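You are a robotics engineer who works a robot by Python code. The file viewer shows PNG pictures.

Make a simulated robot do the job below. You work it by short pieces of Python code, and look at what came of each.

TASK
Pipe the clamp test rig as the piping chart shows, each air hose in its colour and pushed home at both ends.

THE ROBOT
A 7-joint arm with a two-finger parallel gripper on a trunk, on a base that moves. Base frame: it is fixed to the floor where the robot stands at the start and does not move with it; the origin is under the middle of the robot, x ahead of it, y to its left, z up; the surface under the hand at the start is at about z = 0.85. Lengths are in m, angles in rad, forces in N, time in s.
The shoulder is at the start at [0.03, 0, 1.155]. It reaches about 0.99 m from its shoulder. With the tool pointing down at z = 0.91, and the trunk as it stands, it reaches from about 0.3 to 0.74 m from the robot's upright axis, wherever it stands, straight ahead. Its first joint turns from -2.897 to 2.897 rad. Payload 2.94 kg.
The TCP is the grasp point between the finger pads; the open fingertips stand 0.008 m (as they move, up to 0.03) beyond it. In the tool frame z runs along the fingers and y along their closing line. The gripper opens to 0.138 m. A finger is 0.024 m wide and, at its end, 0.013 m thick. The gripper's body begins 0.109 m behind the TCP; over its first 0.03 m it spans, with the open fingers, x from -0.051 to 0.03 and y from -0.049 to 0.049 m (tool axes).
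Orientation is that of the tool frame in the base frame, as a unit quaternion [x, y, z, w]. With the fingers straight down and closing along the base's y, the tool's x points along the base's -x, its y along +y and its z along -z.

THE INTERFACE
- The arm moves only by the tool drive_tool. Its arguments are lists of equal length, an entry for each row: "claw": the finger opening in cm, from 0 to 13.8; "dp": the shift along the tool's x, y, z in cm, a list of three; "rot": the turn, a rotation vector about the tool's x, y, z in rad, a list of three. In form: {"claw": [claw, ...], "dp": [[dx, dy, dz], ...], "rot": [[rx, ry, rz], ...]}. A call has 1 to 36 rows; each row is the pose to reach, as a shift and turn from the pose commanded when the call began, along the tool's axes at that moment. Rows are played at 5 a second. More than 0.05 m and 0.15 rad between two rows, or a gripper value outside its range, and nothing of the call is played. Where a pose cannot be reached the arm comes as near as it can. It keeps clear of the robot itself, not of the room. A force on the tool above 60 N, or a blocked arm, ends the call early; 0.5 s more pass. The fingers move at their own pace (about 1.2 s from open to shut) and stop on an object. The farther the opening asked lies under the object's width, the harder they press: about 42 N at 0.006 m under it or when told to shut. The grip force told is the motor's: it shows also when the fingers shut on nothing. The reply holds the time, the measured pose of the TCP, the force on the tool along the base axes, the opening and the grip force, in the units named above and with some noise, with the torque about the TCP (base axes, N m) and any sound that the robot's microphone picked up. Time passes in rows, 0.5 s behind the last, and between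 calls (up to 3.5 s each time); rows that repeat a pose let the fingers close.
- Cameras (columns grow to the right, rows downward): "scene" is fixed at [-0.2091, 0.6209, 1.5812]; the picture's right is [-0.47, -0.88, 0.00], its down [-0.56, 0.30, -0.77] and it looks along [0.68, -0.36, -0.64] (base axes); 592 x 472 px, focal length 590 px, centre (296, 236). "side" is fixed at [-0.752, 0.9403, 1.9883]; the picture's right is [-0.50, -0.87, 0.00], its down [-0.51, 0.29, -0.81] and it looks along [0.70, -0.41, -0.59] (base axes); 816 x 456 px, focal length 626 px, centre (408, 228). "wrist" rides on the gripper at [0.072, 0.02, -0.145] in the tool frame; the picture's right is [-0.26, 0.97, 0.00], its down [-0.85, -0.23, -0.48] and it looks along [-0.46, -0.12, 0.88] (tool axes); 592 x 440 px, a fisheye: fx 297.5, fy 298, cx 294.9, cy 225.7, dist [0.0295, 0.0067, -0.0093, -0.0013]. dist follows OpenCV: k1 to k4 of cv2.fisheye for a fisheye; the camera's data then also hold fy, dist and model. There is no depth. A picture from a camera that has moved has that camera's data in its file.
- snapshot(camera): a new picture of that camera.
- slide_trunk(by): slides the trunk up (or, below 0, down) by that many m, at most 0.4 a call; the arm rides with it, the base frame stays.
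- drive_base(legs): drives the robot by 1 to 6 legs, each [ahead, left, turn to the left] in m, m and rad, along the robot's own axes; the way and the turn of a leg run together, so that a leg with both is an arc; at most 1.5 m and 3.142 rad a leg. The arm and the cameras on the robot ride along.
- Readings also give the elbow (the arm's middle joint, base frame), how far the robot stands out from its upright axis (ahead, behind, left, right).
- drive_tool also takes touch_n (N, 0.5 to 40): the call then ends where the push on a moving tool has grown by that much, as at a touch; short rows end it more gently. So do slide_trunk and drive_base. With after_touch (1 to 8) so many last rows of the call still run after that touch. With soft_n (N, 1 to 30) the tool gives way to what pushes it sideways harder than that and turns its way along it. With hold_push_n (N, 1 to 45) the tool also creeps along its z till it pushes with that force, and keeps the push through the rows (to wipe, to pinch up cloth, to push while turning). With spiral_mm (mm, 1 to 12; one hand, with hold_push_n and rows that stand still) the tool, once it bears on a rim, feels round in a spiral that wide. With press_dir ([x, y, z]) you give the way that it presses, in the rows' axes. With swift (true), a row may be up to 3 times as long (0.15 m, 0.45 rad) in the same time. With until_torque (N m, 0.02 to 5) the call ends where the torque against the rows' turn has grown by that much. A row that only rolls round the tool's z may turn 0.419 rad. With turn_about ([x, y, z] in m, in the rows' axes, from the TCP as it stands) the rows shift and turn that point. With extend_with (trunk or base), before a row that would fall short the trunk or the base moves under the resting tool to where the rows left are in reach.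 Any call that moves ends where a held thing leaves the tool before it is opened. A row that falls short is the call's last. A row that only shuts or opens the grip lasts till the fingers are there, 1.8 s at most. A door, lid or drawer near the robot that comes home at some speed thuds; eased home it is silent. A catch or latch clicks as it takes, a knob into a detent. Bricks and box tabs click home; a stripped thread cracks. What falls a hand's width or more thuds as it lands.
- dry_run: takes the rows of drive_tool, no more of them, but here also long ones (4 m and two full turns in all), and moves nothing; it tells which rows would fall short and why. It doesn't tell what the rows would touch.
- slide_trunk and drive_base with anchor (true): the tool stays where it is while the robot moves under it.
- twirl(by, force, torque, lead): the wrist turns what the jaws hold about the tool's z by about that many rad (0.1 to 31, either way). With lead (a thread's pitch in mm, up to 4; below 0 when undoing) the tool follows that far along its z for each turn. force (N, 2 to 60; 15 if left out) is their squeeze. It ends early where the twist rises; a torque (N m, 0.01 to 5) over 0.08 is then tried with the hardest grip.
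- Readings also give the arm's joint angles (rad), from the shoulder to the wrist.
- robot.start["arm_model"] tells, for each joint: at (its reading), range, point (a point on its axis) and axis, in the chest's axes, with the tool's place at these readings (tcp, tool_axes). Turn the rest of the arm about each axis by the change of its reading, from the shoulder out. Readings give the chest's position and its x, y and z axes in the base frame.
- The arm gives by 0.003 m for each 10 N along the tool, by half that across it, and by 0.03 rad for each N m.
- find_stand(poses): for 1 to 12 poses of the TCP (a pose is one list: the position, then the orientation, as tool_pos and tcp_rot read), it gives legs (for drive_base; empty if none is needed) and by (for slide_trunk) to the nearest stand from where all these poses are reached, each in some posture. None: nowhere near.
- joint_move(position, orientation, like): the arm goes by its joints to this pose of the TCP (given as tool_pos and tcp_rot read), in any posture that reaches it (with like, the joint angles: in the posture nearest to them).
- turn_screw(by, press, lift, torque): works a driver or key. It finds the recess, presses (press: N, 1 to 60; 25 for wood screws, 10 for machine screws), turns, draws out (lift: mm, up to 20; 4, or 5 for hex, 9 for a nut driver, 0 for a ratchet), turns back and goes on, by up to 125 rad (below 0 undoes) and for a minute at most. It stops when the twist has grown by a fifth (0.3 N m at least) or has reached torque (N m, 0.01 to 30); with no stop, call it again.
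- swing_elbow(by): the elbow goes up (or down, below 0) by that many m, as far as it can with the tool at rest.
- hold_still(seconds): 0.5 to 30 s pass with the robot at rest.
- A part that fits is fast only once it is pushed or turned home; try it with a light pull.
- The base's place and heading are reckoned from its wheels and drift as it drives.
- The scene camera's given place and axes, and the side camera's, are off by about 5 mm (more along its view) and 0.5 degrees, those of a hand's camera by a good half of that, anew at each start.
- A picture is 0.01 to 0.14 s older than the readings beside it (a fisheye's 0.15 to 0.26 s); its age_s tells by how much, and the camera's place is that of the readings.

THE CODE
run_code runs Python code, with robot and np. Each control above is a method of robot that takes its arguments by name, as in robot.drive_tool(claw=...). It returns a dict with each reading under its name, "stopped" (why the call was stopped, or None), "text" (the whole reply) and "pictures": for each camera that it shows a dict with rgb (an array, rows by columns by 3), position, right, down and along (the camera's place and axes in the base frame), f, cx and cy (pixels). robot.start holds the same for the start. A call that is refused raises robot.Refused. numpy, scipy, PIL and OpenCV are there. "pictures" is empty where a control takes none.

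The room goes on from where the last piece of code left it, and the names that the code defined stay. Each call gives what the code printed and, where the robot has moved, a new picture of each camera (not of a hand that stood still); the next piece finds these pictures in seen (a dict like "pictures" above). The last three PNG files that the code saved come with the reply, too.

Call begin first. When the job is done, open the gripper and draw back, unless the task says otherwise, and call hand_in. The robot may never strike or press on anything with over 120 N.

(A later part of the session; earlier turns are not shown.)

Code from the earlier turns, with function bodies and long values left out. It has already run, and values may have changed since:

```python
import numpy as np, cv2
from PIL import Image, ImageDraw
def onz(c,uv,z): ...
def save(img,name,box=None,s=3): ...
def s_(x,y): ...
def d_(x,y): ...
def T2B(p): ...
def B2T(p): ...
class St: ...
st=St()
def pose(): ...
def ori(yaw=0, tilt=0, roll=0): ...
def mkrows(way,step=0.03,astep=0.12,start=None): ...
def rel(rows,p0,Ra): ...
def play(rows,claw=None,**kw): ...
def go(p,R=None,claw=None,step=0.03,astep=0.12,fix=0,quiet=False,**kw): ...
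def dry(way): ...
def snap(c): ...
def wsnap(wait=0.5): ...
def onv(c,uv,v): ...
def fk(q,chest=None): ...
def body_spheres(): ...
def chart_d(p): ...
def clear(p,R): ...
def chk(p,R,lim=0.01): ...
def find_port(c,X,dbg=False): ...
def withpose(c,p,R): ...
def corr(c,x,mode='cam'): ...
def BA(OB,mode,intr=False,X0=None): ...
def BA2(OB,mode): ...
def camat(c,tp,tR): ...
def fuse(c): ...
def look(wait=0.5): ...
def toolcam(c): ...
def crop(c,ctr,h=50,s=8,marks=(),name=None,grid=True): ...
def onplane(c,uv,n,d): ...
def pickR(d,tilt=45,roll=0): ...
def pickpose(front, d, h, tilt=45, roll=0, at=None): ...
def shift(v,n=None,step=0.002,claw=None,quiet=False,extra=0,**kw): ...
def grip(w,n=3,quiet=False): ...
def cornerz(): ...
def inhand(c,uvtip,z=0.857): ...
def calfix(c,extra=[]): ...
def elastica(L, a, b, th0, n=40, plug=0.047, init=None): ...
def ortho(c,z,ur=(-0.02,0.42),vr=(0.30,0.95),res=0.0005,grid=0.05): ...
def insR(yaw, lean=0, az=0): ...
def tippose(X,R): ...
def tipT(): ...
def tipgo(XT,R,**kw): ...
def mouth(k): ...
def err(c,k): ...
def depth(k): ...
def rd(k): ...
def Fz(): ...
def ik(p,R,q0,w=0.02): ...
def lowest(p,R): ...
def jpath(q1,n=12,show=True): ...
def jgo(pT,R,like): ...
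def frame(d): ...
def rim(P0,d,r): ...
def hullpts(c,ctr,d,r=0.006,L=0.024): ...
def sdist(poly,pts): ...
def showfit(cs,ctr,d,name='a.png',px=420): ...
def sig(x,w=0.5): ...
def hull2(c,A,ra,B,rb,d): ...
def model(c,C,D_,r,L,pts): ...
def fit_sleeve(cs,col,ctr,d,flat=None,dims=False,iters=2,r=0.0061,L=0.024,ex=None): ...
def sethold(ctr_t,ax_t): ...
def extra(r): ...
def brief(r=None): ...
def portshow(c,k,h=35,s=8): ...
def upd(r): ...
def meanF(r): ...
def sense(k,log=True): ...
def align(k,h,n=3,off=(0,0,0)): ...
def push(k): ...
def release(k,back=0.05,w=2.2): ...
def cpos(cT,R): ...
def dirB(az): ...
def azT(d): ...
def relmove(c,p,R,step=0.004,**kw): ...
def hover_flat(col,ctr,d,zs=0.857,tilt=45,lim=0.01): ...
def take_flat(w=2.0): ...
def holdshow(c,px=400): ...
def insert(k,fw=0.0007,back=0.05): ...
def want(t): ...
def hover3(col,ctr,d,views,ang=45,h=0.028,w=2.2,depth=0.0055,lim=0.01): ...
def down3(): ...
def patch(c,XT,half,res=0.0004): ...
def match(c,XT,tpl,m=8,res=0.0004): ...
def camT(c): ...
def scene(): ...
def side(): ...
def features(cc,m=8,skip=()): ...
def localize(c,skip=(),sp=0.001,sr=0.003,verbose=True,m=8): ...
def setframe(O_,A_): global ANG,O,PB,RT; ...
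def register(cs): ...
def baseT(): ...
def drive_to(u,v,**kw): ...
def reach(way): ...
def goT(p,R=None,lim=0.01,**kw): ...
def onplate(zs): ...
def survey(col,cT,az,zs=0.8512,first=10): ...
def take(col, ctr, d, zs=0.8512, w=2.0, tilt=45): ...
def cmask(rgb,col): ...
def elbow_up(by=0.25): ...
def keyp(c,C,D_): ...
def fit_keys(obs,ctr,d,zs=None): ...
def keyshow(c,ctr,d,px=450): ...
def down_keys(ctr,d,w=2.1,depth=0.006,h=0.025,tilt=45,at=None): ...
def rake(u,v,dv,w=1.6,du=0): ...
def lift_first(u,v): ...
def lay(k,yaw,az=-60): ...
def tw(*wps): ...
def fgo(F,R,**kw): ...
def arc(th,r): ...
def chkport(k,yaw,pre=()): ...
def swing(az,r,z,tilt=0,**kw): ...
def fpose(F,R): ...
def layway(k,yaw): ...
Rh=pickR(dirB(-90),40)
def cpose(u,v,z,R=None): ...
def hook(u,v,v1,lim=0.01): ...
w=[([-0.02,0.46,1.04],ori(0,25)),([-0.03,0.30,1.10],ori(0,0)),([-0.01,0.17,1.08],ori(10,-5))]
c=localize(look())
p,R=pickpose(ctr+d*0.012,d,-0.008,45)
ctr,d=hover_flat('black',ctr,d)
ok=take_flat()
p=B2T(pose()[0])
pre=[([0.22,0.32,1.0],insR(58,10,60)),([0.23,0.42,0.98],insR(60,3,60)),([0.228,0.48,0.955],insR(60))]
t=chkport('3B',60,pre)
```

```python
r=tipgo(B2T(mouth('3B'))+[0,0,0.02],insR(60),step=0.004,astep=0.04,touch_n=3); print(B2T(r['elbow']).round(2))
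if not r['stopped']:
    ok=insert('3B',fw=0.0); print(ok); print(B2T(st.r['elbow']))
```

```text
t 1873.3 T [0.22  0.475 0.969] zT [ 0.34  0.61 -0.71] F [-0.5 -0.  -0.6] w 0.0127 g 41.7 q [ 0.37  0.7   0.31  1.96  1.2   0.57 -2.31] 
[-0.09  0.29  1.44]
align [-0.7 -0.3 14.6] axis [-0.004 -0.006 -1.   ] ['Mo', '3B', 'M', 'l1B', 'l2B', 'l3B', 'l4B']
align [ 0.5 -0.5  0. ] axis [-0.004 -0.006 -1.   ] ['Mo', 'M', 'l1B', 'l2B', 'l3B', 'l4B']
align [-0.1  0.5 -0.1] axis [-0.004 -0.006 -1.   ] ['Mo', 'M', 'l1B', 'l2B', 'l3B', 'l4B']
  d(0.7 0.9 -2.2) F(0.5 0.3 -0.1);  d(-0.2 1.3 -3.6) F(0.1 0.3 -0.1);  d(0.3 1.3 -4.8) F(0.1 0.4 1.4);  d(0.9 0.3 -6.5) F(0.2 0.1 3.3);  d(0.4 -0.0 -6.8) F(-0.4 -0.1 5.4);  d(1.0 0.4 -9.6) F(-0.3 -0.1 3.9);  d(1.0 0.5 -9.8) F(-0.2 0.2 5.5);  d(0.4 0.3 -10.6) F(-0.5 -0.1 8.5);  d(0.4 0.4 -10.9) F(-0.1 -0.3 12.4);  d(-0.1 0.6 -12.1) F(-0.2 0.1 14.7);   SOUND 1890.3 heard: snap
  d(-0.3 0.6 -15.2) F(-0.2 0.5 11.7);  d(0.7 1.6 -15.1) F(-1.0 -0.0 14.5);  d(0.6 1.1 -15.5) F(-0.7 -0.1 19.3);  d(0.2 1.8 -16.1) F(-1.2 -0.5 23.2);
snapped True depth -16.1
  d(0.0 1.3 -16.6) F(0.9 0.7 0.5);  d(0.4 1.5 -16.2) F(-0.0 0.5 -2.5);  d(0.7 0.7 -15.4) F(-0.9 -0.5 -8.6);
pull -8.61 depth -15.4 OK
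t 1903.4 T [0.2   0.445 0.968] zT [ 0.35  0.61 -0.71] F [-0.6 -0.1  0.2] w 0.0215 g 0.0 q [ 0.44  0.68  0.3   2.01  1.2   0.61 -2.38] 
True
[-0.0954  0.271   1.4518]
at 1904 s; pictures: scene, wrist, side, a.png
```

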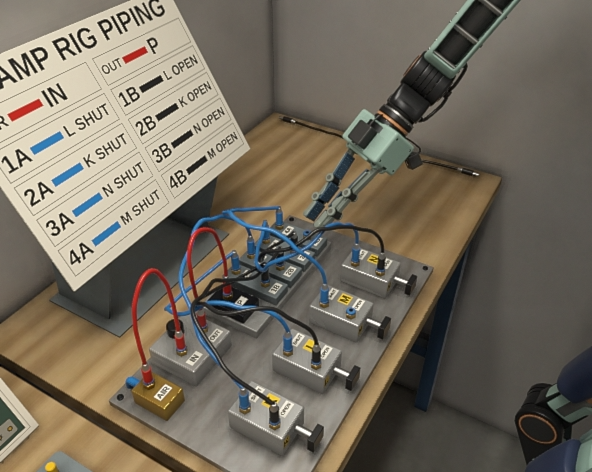

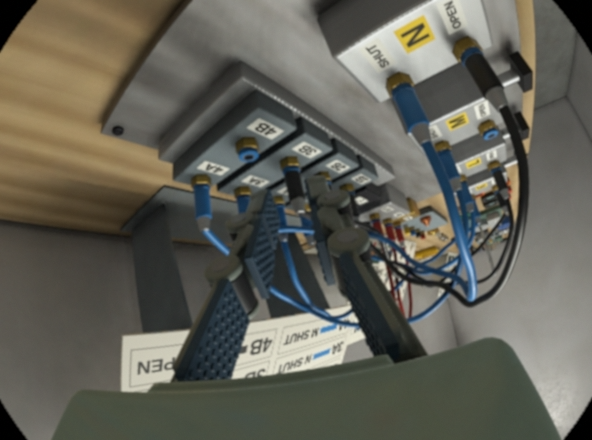

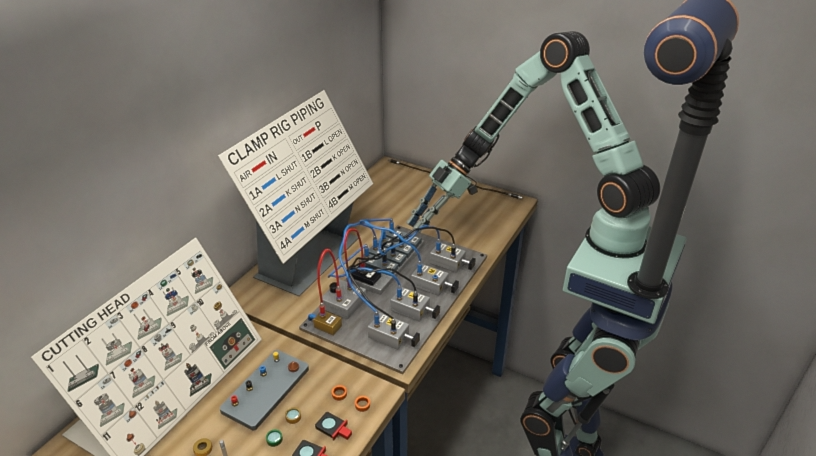

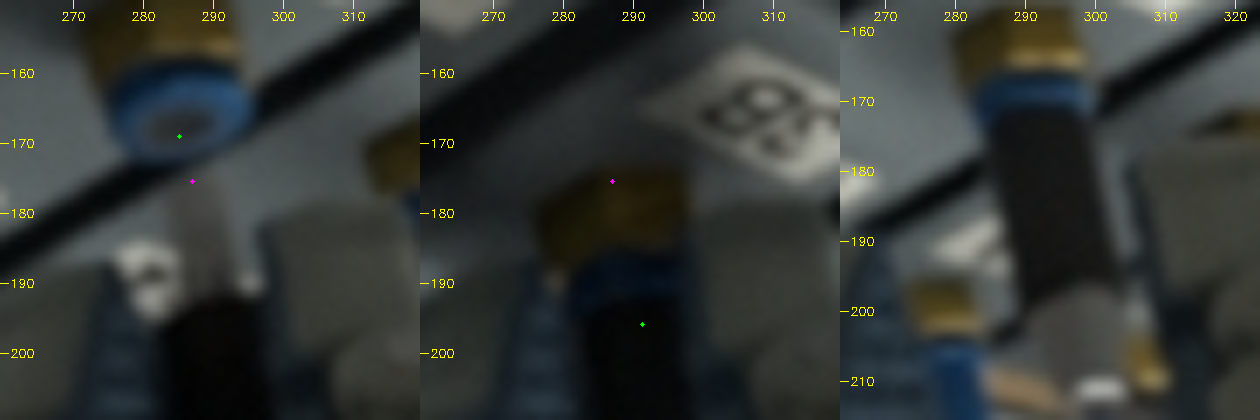

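```python
goT([0.18,0.38,1.03],ori(60,38),step=0.012,astep=0.07,quiet=True)
goT([0.17,0.24,1.05],ori(75,0),step=0.015,astep=0.08,quiet=True)
r=goT(cpose(0.175,0.075,0.89),Rh,step=0.012,astep=0.08,claw=0.3)
c=localize(look())
Image.fromarray(ortho(c,0.854,(0.08,0.26),(-0.03,0.11),0.00025,0.02)).save('a.png')
X=cpose(0.175,0.026,0.852); print(np.round(clear(T2B(X),Rh),3),reach([(T2B(X),Rh)]))
```

```text
t 1912.4 T [0.173 0.083 0.918] zT [-0.01 -0.64 -0.77] F [ 0.4  0.8 -0.6] w 0.003 g 0.4 q [-0.23  0.96 -0.59  1.71 -0.46  0.5  -1.32] 
loc [0. 0. 0.] [0. 0. 0.] 0 median err -1.00
[0.228 0.013] every row is in reach
at 1913 s; pictures: scene, wrist, side, a.png
```

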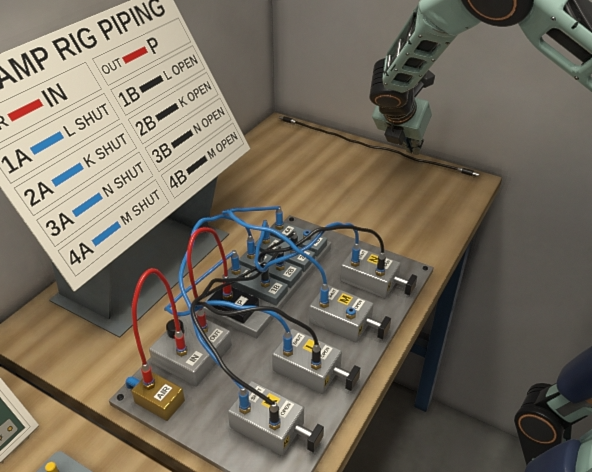

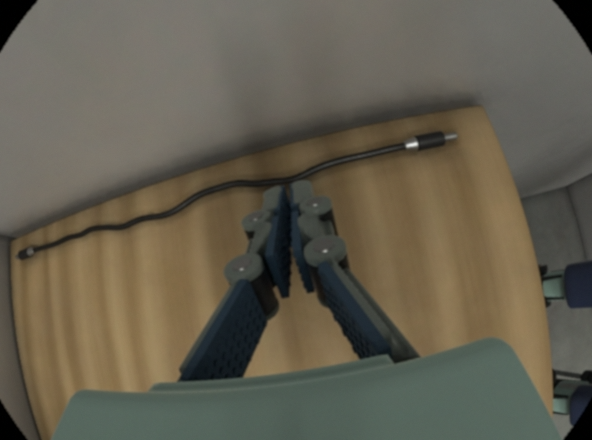

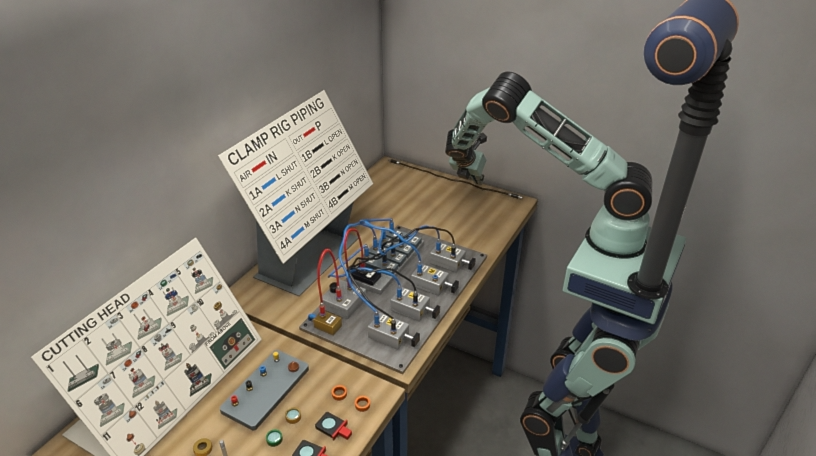

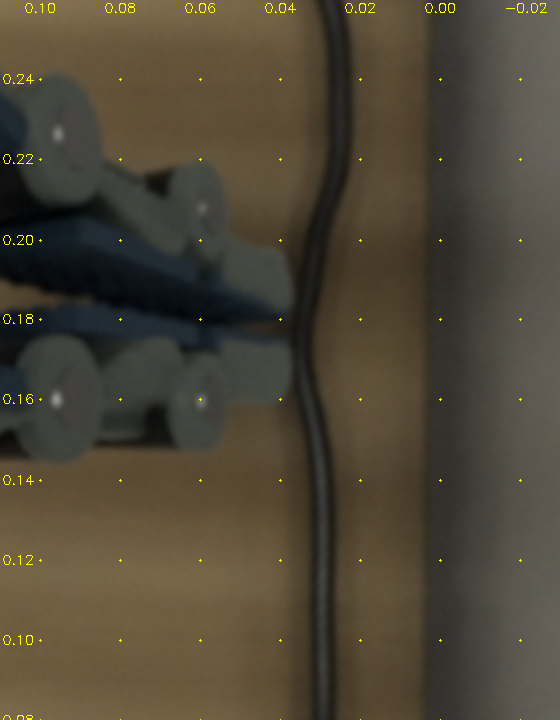

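```python
r=goT(cpose(0.175,0.04,0.88),Rh,step=0.005,quiet=True,touch_n=3)
if not r['stopped']:
    print(hook(0.175,0.026,0.19,lim=0.008))
    r=goT([0.10,0.19,0.99],ori(0,-10),step=0.012,astep=0.08,claw=3.5)
    c=localize(look())
    Image.fromarray(ortho(c,0.857,(-0.02,0.3),(-0.02,0.32),0.0005)).save('a.png')
```

```text
t 1920.5 T [0.176 0.034 0.879] zT [-0.   -0.64 -0.77] F [0.9 0.4 0.6] w 0.003 g 0.1 q [-0.12  1.07 -0.58  1.64 -0.48  0.41 -1.33] ['stopped in row 19: the force on the tool changed by as much as was asked; the commanded pose now lies on the r']
corner 0.8507330711525164
t 1927.9 T [0.174 0.198 0.878] zT [ 0.   -0.65 -0.76] F [ 0.5 -2.3  2.7] w 0.003 g 0.5 q [-0.46  1.02 -0.57  1.76 -0.44  0.54 -1.1 ] 
True
t 1935.0 T [0.099 0.191 0.989] zT [-0.18 -0.   -0.98] F [ 0.6 -0.7  0. ] w 0.0345 g 0.2 q [-0.09  0.66 -0.59  1.74  0.31  1.01 -0.65] 
loc [ 0.1 -0.8 -0.1] [-0.7 -0.4  1.7] 5 median err 0.20
at 1936 s; pictures: scene, wrist, side, a.png
```

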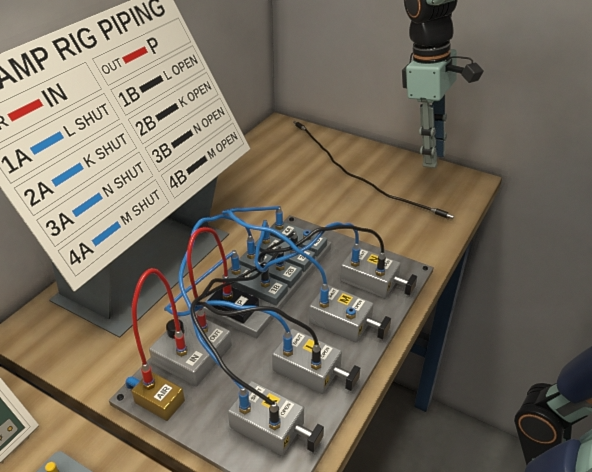

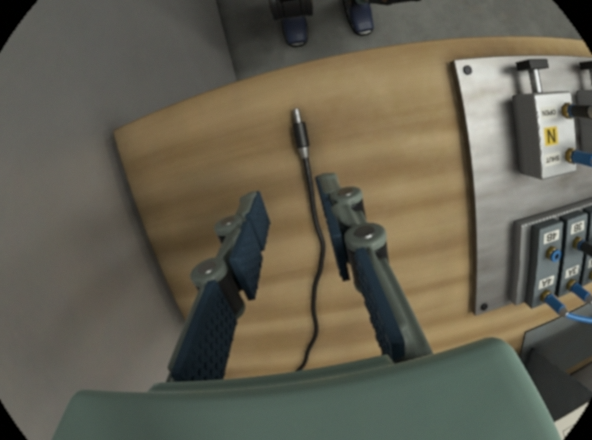

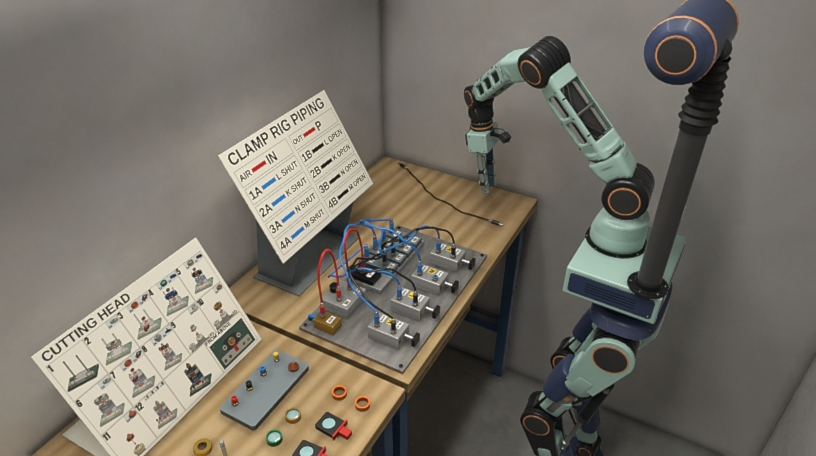

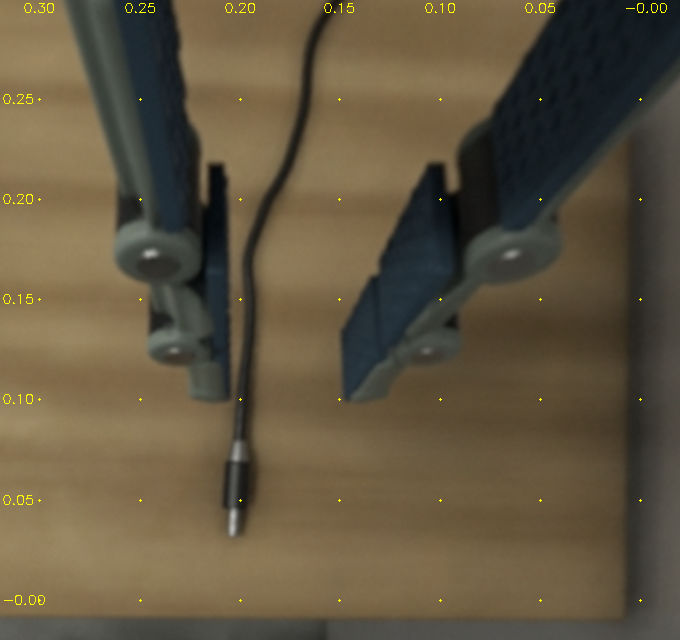

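```python
ctr,d=hover_flat('black',T2B([0.057,0.201,0.857]),dirB(176))
ok=take_flat(); print(ok)
```

```text
fit [0.0587 0.2037 0.8568] az 178.2 rms 0.38 move [ 1.6  4.1 -4.8]
fit [0.0578 0.2025 0.8568] az 177.2 rms 0.29 move [-0.1 -1.4  0. ]
touch True corner over surface 0.6 mm
in tool [-0.0057 -0.0007  0.0251] [0.7003 0.1056 0.706 ] rms 0.43
t 1946.2 T [0.072 0.201 0.879] zT [-0.71  0.03 -0.7 ] F [-0.3  0.4  0.3] w 0.013 g 41.7 q [-0.02  1.26 -0.53  1.18  0.24  1.56 -0.47] 
True
at 1947 s; pictures: scene, wrist, side, a.png
```

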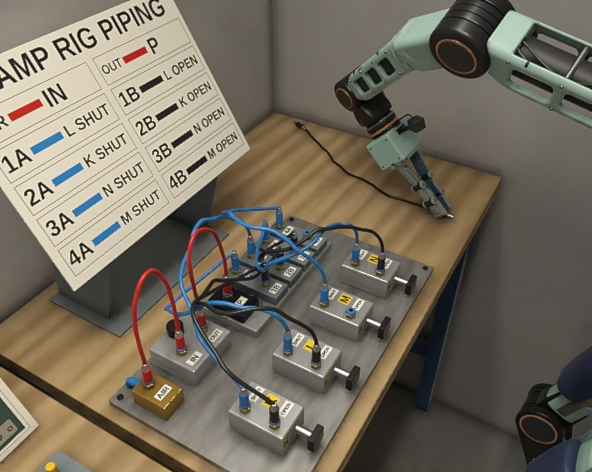

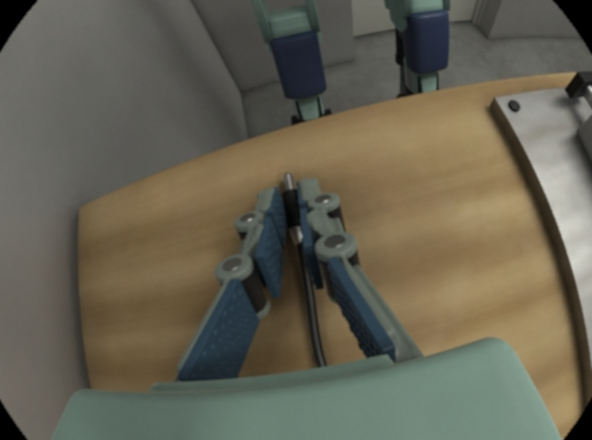

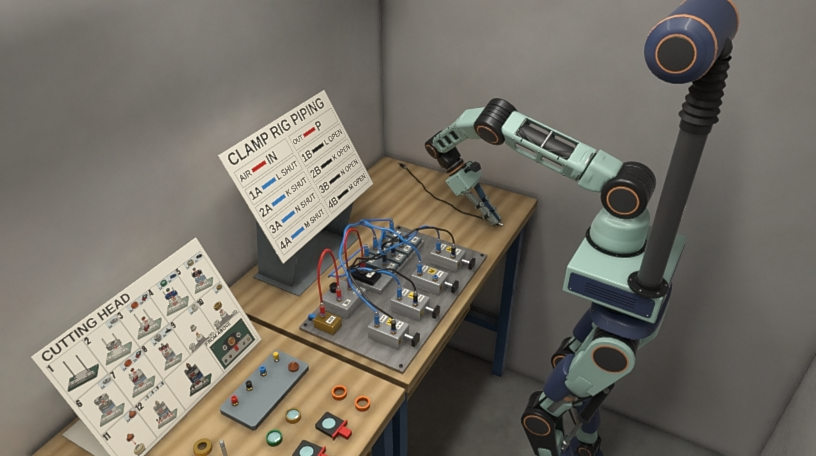

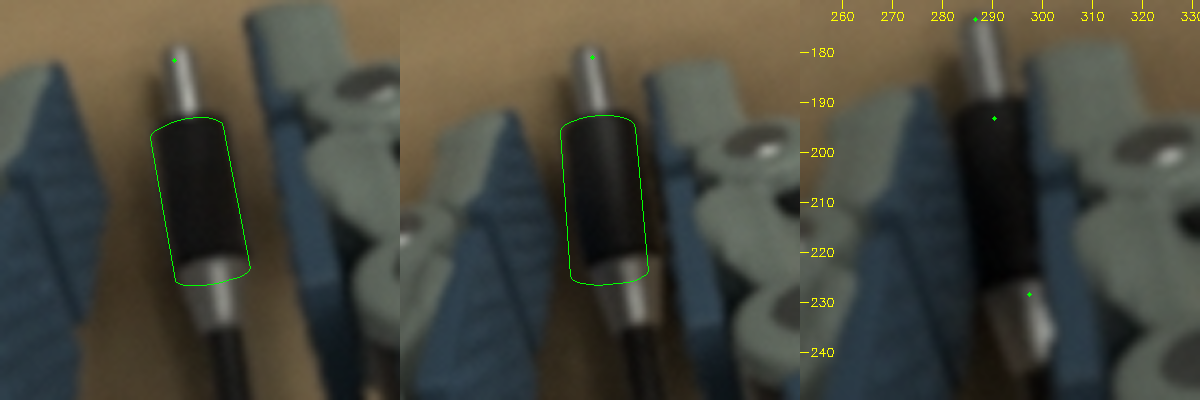

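```python
sethold([-0.0055,0,0.0253],[0.707,0,0.707])
p=B2T(pose()[0])
goT(p+[0.0,0.01,0.05],ori(0,-35),step=0.01,astep=0.06,quiet=True)
goT([0.17,0.26,1.06],ori(0,-15),step=0.012,astep=0.06,quiet=True)
drive_to(-0.48,0.39)
c=look(); register([c]); print(baseT())
tipgo([0.03,0.27,1.215],insR(-10,35,-10),step=0.012,astep=0.06,quiet=True)
r=tipgo([-0.02,0.26,1.215],insR(-30,30,-60),step=0.006,astep=0.04)
print('elbow',B2T(r['elbow']).round(2))
upd(robot.hold_still(seconds=8))
c=look(); s=scene()
w=[([-0.02,0.26,1.195],insR(-30,30,-60)),([0.05,0.32,1.14],insR(-20,27,-80)),([0.15,0.39,1.06],insR(0,15,-100)),([0.215,0.43,0.975],insR(25))]
print(chkport('4B',25,w))
```

```text
t 1953.3 T [0.043 0.27  1.062] zT [-0.26 -0.   -0.96] F [-0.3  0.4 -0.1] w 0.013 g 42.2 q [-0.19  0.74 -0.58  1.38  0.29  1.38 -0.45] 
base (array([-0.4734,  0.3942]), np.float64(-3.1149548458407446))
reg 6 [-2.1  1.6 -0.9  0.1] med 0.16
reg 7 [-0.   0.   0.4  0.1] med 0.17
reg 7 [-0.  -0.1 -0.   0.1] med 0.18
(array([-0.473 ,  0.3914]), np.float64(-3.0853491143810143))
t 1961.5 T [-0.027  0.249  1.26 ] zT [ 0.39  0.02 -0.92] F [-1.  -0.8  0.8] w 0.013 g 42.1 q [-0.36 -0.13 -0.68  1.9   0.1   0.98  0.2 ] 
elbow [-0.46  0.36  1.56]
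every row is in reach
at 1970 s; pictures: scene, wrist, side
```

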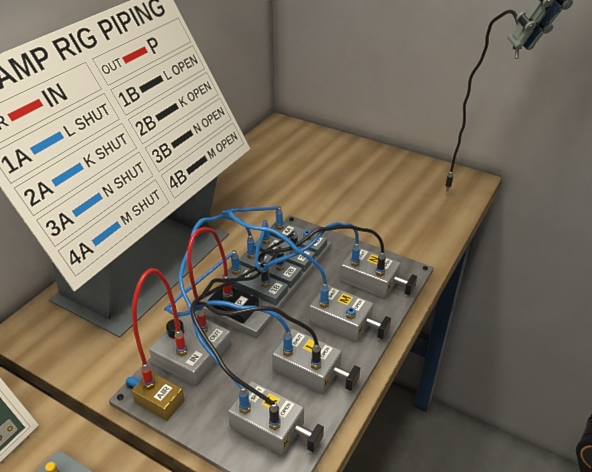

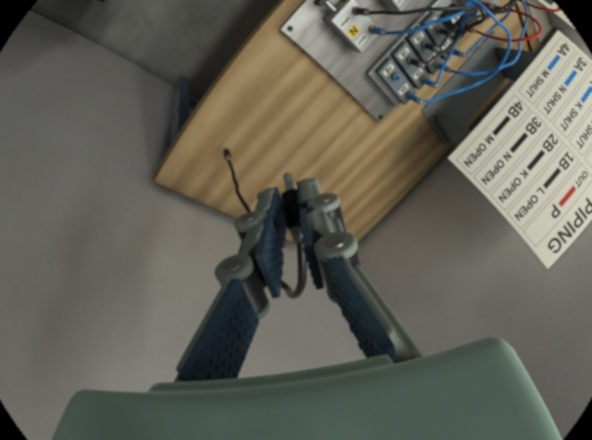

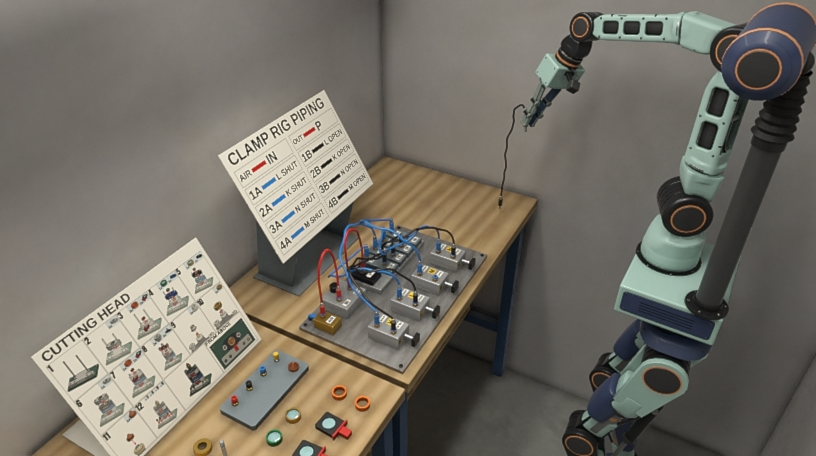

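```python
for a,b in w:
    r=tipgo(a,b,step=0.006,astep=0.04); print(B2T(r['elbow']).round(2))
r=tipgo(B2T(mouth('4B'))+[0,0,0.02],insR(25),step=0.005,astep=0.05,touch_n=3)
print(chkport('4B',25))
```

```text
t 1971.0 T [-0.028  0.251  1.24 ] zT [ 0.4   0.02 -0.92] F [ 0.1 -0.3 -0.9] w 0.013 g 42.4 q [-0.36 -0.14 -0.68  1.96  0.1   0.91  0.2 ] 
[-0.46  0.36  1.56]
t 1974.8 T [0.033 0.308 1.181] zT [ 0.6   0.11 -0.79] F [ 0.4  0.4 -0.6] w 0.013 g 41.6 q [-0.47 -0.05 -0.75  2.17  0.61  0.49 -0.28] 
[-0.43  0.37  1.55]
t 1980.2 T [0.126 0.379 1.099] zT [ 0.74  0.18 -0.65] F [ 0.8 -0.5 -0.4] w 0.013 g 41.7 q [-0.49  0.36 -0.69  2.19  1.95  0.52 -1.78] 
[-0.3   0.44  1.52]
t 1984.5 T [0.195 0.421 1.015] zT [ 0.64  0.3  -0.71] F [0.4 0.5 0.4] w 0.013 g 41.6 q [-0.42  0.71 -0.62  1.9   1.86  0.7  -2.03] 
[-0.2   0.47  1.45]
t 1986.8 T [0.208 0.439 0.972] zT [ 0.64  0.3  -0.71] F [-0.5  0.4  0.4] w 0.013 g 41.7 q [-0.42  0.82 -0.58  1.84  1.98  0.69 -2.1 ] 
every row is in reach
at 1987 s; pictures: scene, wrist, side
```

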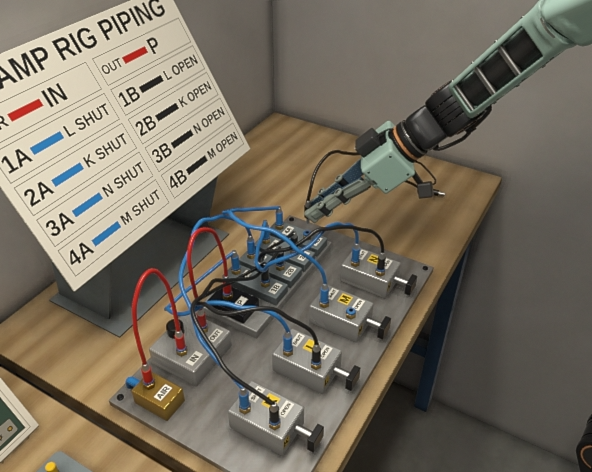

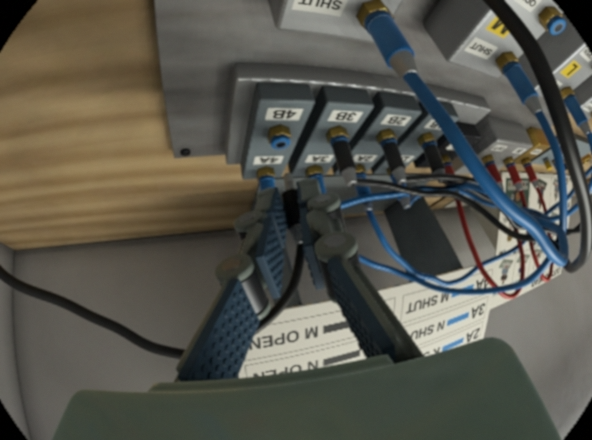

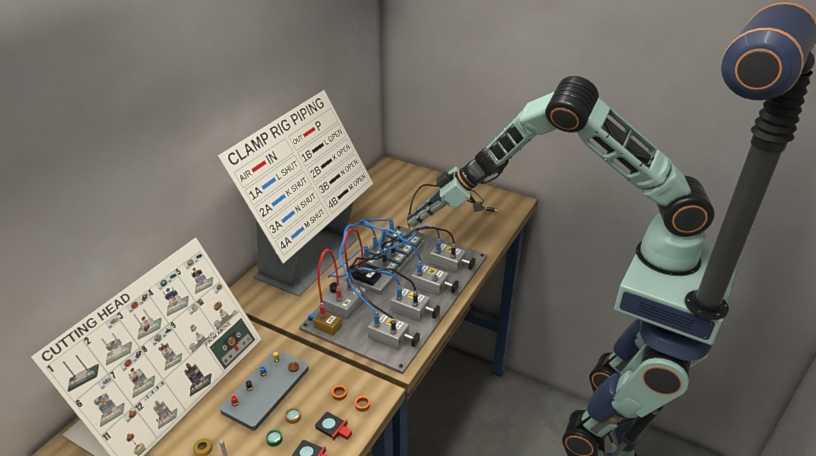

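```python
ok=insert('4B',fw=0.0); print(ok); print(B2T(st.r['elbow']))
```

```text
align [-1.7  0.4 17. ] axis [ 0.002 -0.001 -1.   ] ['Mo', '4B', 'l2B', 'l3B', 'l4B']
align [ 1.4  0.9 -0.4] axis [ 0. -0. -1.] ['l2B', 'l3B', 'l4B']
align [ 0.4  0.4 -0.4] axis [ 0.001 -0.001 -1.   ] ['l2B', 'l3B', 'l4B']
  d(0.1 -1.6 -1.8) F(-0.0 -0.1 -0.5);  d(0.1 -0.9 -3.3) F(-0.1 0.2 0.1);  d(-0.9 -1.2 -4.8) F(-0.1 0.2 1.5);  d(0.1 -0.7 -5.5) F(0.2 0.9 3.5);  d(1.3 -0.3 -7.3) F(-1.6 -0.6 4.8);  d(0.1 -0.7 -8.4) F(0.1 0.6 3.8);  d(-0.7 -0.2 -10.1) F(-1.0 0.1 6.3);  d(-0.2 -0.5 -10.7) F(-0.5 0.2 8.6);  d(0.2 -1.2 -11.3) F(-1.4 0.1 10.1);  d(-0.8 -0.2 -11.1) F(-1.7 0.0 13.2);  d(-0.3 -1.0 -12.2) F(-2.0 0.3 15.5);   SOUND 2010.1 heard: snap
  d(0.3 -1.1 -15.7) F(1.1 -0.2 12.0);  d(-0.0 -0.4 -15.8) F(0.8 -0.2 14.9);  d(-0.1 -0.8 -15.8) F(0.5 -0.7 18.4);  d(0.3 -0.8 -15.6) F(-1.5 0.8 21.2);
snapped True depth -15.6
  d(0.4 -0.1 -15.5) F(0.9 -0.3 7.0);  d(0.1 -0.4 -15.5) F(2.1 1.0 3.4);  d(0.0 -0.9 -15.1) F(0.7 0.4 2.4);  d(0.3 -1.3 -15.4) F(3.1 1.3 -0.9);  d(0.2 -0.2 -16.0) F(1.7 -0.8 -3.7);
pull -3.7 depth -16.0 OK
t 2024.0 T [0.177 0.423 0.971] zT [ 0.64  0.3  -0.71] F [-0.2  0.5  0.3] w 0.0224 g 0.1 q [-0.42  0.78 -0.6   1.96  2.04  0.74 -2.21] 
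True
[-0.1835  0.4728  1.4305]
at 2025 s; pictures: scene, wrist, side, a.png
```

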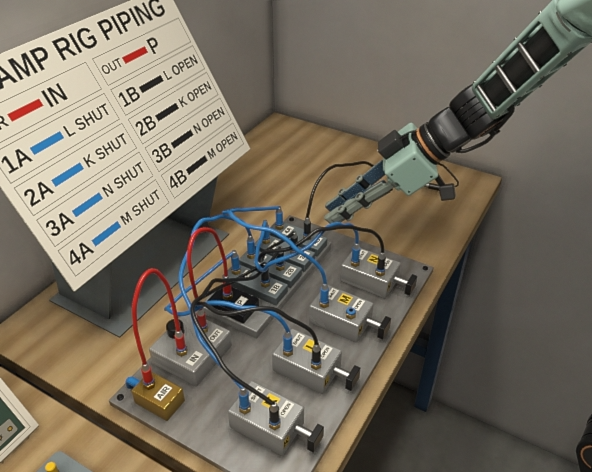

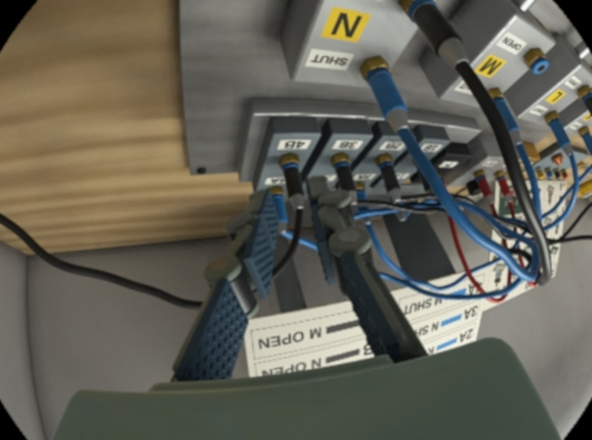

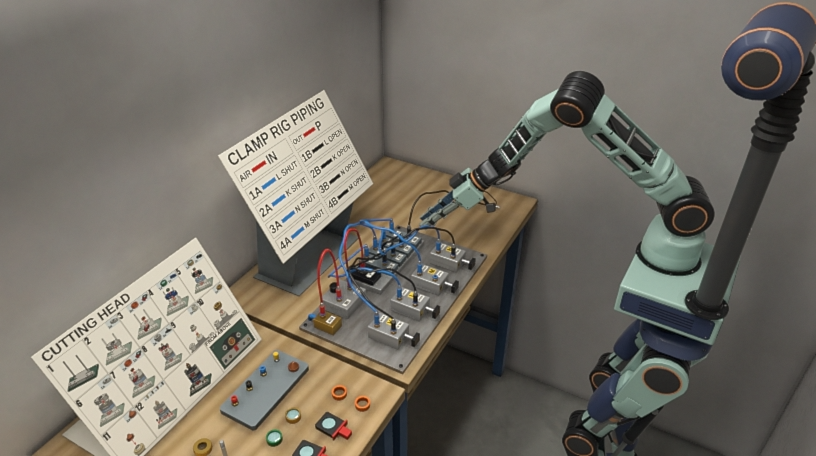

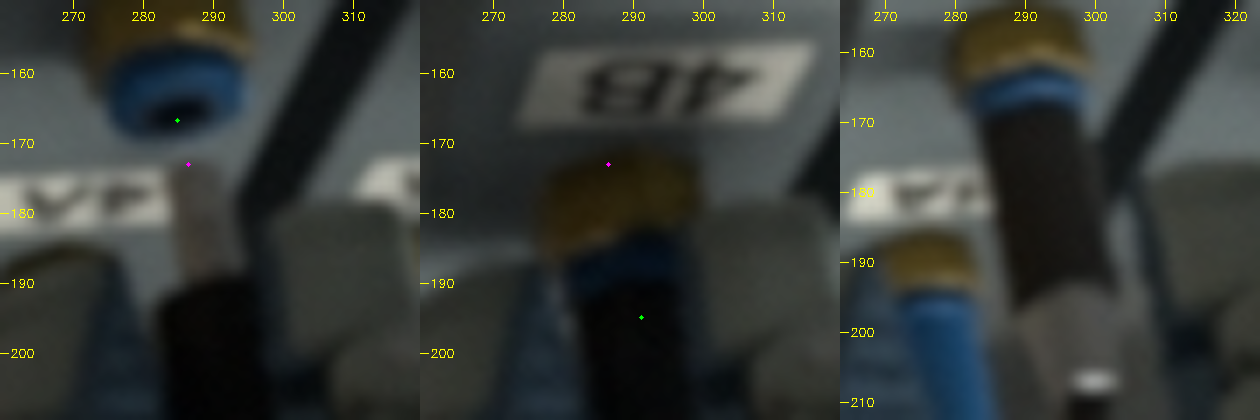

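```python
w=[([0.12,0.40,1.06],ori(20,35)),([0.06,0.36,1.15],ori(15,10)),([0.0,0.20,1.13],ori(10,-5))]
print(reach([(T2B(a),b) for a,b in w]))
for a,b in w: r=goT(a,b,step=0.015,astep=0.07)
drive_to(-0.37,0.385)
c=look(); register([c]); print(baseT())
r=goT([0.08,0.14,0.98],ori(10,-10),step=0.012,astep=0.07,claw=3.5)
c=localize(look())
Image.fromarray(ortho(c,0.857,(-0.02,0.3),(0.0,0.3),0.0005)).save('a.png')
```

```text
every row is in reach
t 2026.6 T [0.118 0.4   1.06 ] zT [ 0.54  0.2  -0.82] F [-0.1 -1.   0.5] w 0.0224 g 0.5 q [-0.58  0.47 -0.76  2.04  1.38  0.57 -1.59] 
t 2028.6 T [0.061 0.359 1.15 ] zT [ 0.17  0.05 -0.98] F [-1.1 -0.   0.2] w 0.0224 g 0.1 q [-0.8   0.51 -1.15  1.71  0.62  1.13 -0.81] 
t 2031.5 T [0.002 0.201 1.132] zT [-0.09 -0.02 -1.  ] F [-0.2  0.  -0.4] w 0.0224 g 0.1 q [-0.43  0.67 -1.14  1.58  0.54  1.35 -1.  ] 
t 2033.0 T [0.105 0.196 1.131] zT [-0.09 -0.02 -1.  ] F [-0.2  0.1  0.3] w 0.0224 g 0.1 q [-0.43  0.67 -1.14  1.58  0.54  1.35 -1.  ] 
base (array([-0.3706,  0.3907]), np.float64(-2.283208201197861))
reg 5 [-1.2 -0.1  1.7 -0. ] med 0.09
reg 5 [-0.  0.  0. -0.] med 0.10
reg 5 [-0.  0.  0. -0.] med 0.09
(array([-0.3694,  0.3909]), np.float64(-2.3807612024066245))
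t 2037.2 T [0.08  0.14  0.981] zT [-0.17 -0.03 -0.99] F [ 0.9  0.4 -0.6] w 0.0352 g 0.1 q [-0.23  0.9  -0.97  1.67  0.66  1.11 -1.16] 
loc [ 0.  -0.  -0.2] [-0.6 -0.7  1.2] 3 median err 0.06
at 2038 s; pictures: scene, wrist, side, a.png
```

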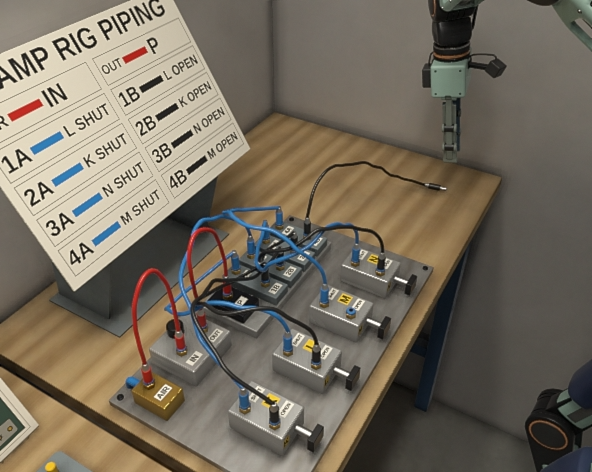

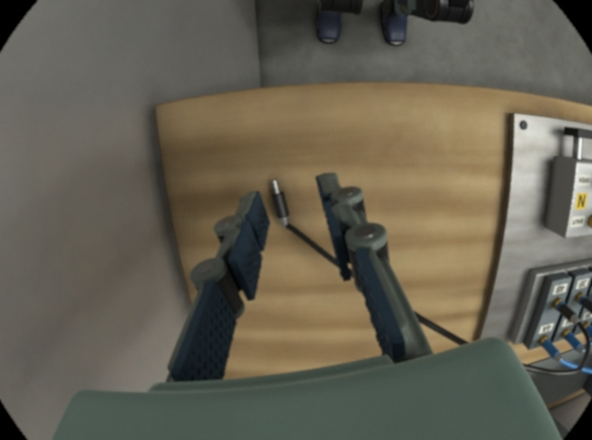

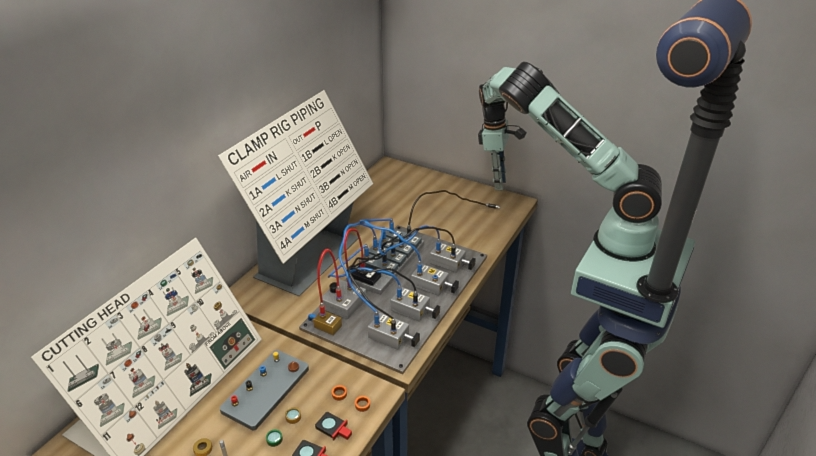

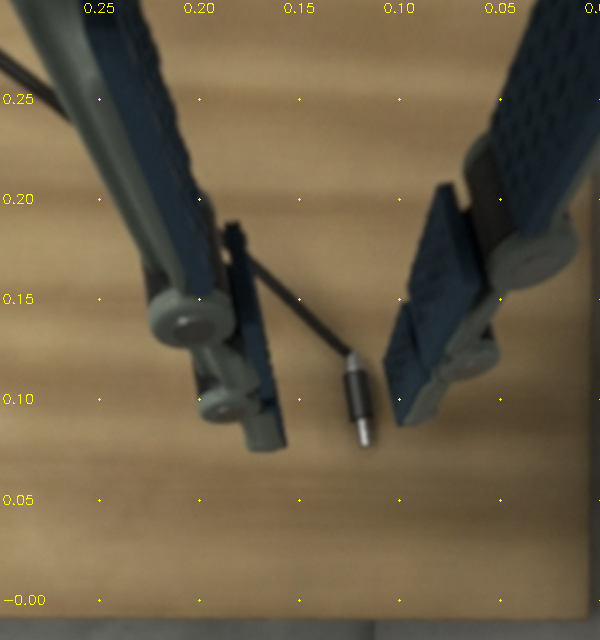

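```python
ctr=T2B([0.102,0.120,0.857]); d=dirB(188)
p,R=pickpose(ctr+d*0.012,d,-0.008,45); t=reach([(p+[0,0,0.03],R),(p,R)]); print(np.round(clear(p,R),3),t)
if 'every' in t:
    ctr,d=hover_flat('black',ctr,d)
    ok=take_flat(); print(ok)
```

```text
[0.207 0.071] every row is in reach
fit [0.1022 0.121  0.8566] az -171.6 rms 0.27 move [ 2.2  1.3 -3.7]
fit [0.1026 0.1217 0.8566] az -171.2 rms 0.31 move [0.1 0.9 0.3]
touch True corner over surface 0.1 mm
in tool [-0.0048 -0.002   0.026 ] [0.6884 0.212  0.6936] rms 0.34
t 2048.9 T [0.117 0.121 0.878] zT [-0.7  -0.11 -0.71] F [-0.2  0.4  0.1] w 0.0131 g 41.1 q [ 0.09  1.57 -0.88  0.56  0.45  1.83 -0.72] 
True
at 2049 s; pictures: scene, wrist, side, a.png
```

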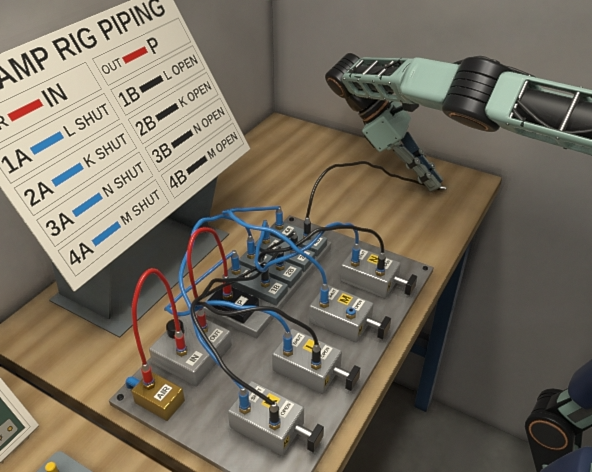

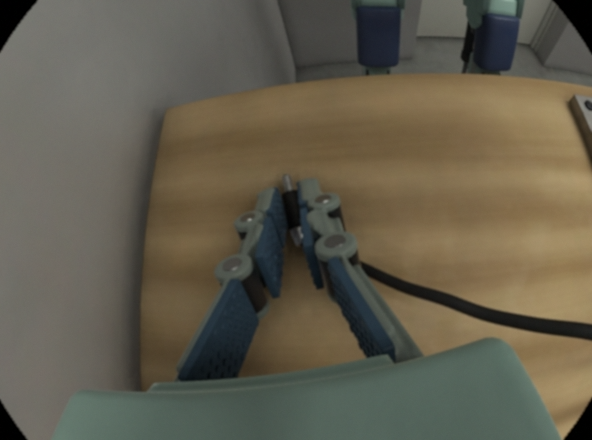

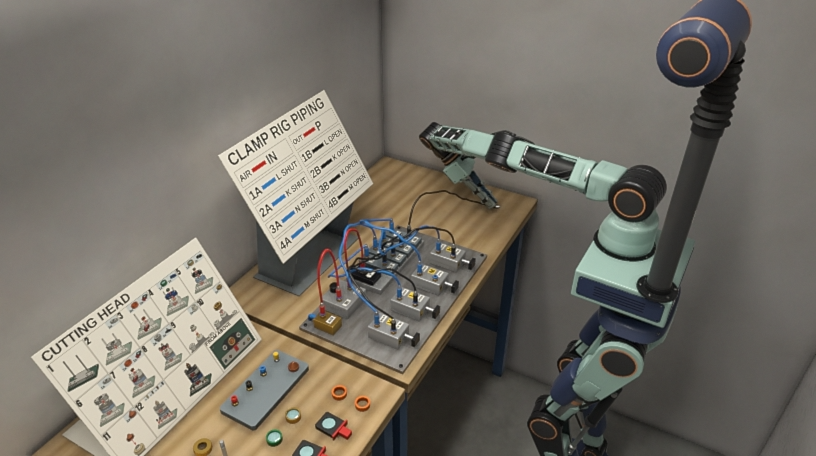

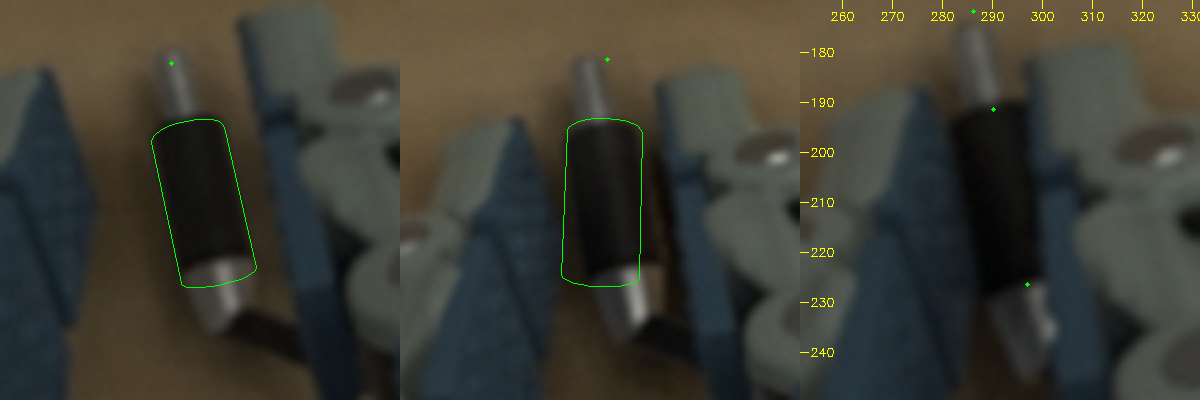

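```python
sethold([-0.0058,0,0.025],[0.707,0,0.707])
p=B2T(pose()[0])
goT(p+[0.0,0.02,0.05],ori(8,-30),step=0.01,astep=0.06,quiet=True)
fgo([0.16,0.18,1.05],ori(15,-10),step=0.01,astep=0.06,quiet=True)
fgo([0.16,0.26,1.14],ori(15,0),step=0.01,astep=0.06,quiet=True)
c=look(); i0=holdshow(c)
drive_to(-0.47,0.48)
c=look(); register([c]); print(baseT())
Image.fromarray(np.hstack([holdshow(st.cg),i0,holdshow(c)])).save('a.png')
```

```text
t 2059.4 T [0.039 0.346 1.149] zT [ 0.  0. -1.] F [-0.3  0.2  0.2] w 0.0131 g 42.3 q [-0.51  0.56 -1.05  1.58  0.5   1.29 -0.92] 
base (array([-0.4749,  0.4791]), np.float64(-2.724535879485119))
reg 8 [-0.4  1.2 -1.6  0. ] med 0.05
reg 8 [ 0. -0. -0.  0.] med 0.05
reg 8 [-0. -0. -0.  0.] med 0.05
(array([-0.4754,  0.4773]), np.float64(-2.6327336936882255))
at 2060 s; pictures: scene, wrist, side, a.png
```

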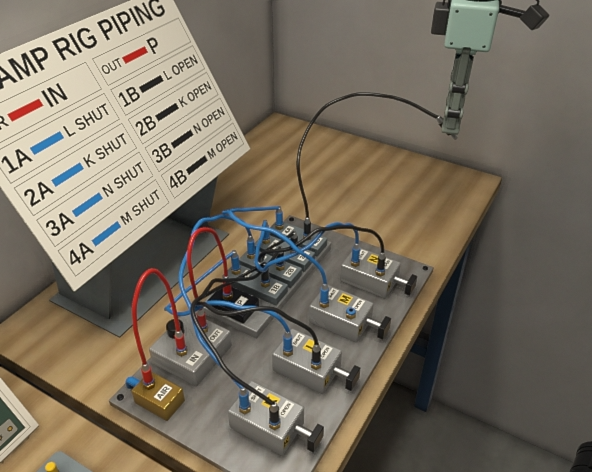

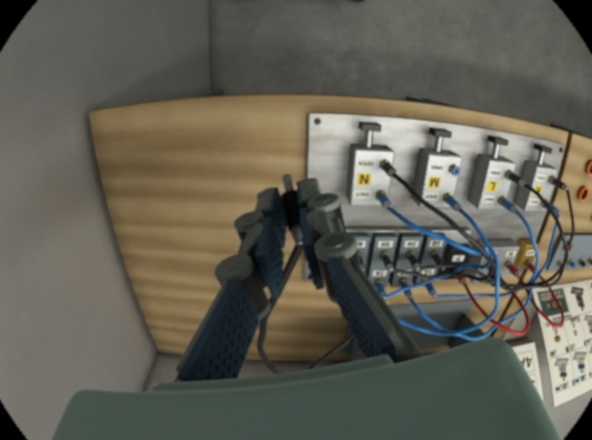

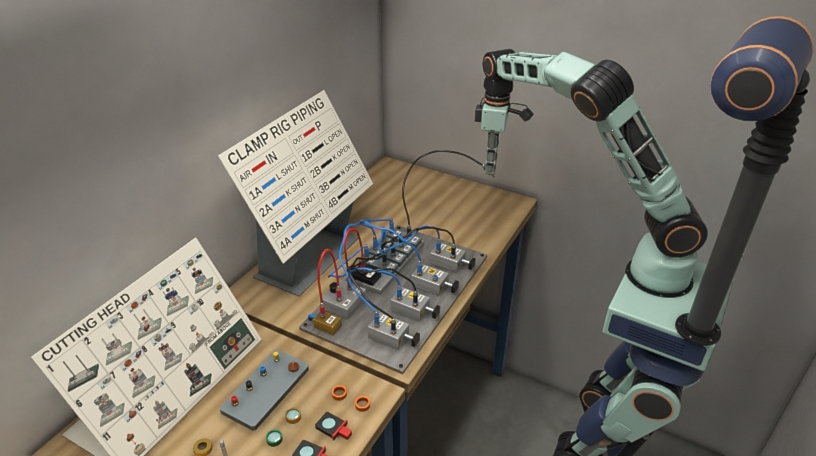

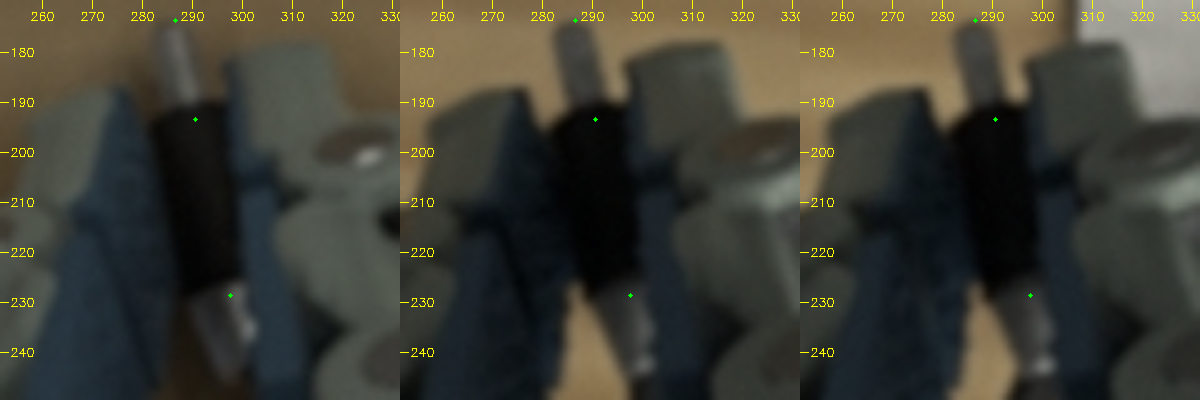

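```python
pre=[([0.03,0.48,1.09],insR(10,25,10)),([0.04,0.575,1.05],insR(0,12,0)),([0.065,0.58,0.97],insR(0))]
t=chkport('Mo',0,pre); print(t)
if 'every' in t:
    for a,b in pre: r=tipgo(a,b,step=0.007,astep=0.05); print(B2T(r['elbow']).round(2))
```

```text
every row is in reach
t 2065.0 T [0.03  0.478 1.136] zT [ 0.34  0.06 -0.94] F [-0.3 -0.8  0.3] w 0.0131 g 41.5 q [-1.1   0.2  -1.19  2.05  0.43  0.72 -0.55] 
[-0.37  0.53  1.54]
t 2068.7 T [0.025 0.575 1.093] zT [ 0.54  0.   -0.84] F [ 0.4 -0.4 -0.6] w 0.0131 g 41.3 q [-1.52  0.27 -1.28  2.28  0.49  0.25 -0.17] 
[-0.4   0.58  1.54]
t 2071.7 T [0.044 0.58  1.011] zT [ 0.71 -0.   -0.71] F [ 0.  -0.5  0.1] w 0.0131 g 42.0 q [-0.73  0.38 -0.37  2.43  0.38 -0.4  -0.01] 
[-0.31  0.57  1.52]
at 2072 s; pictures: scene, wrist, side
```

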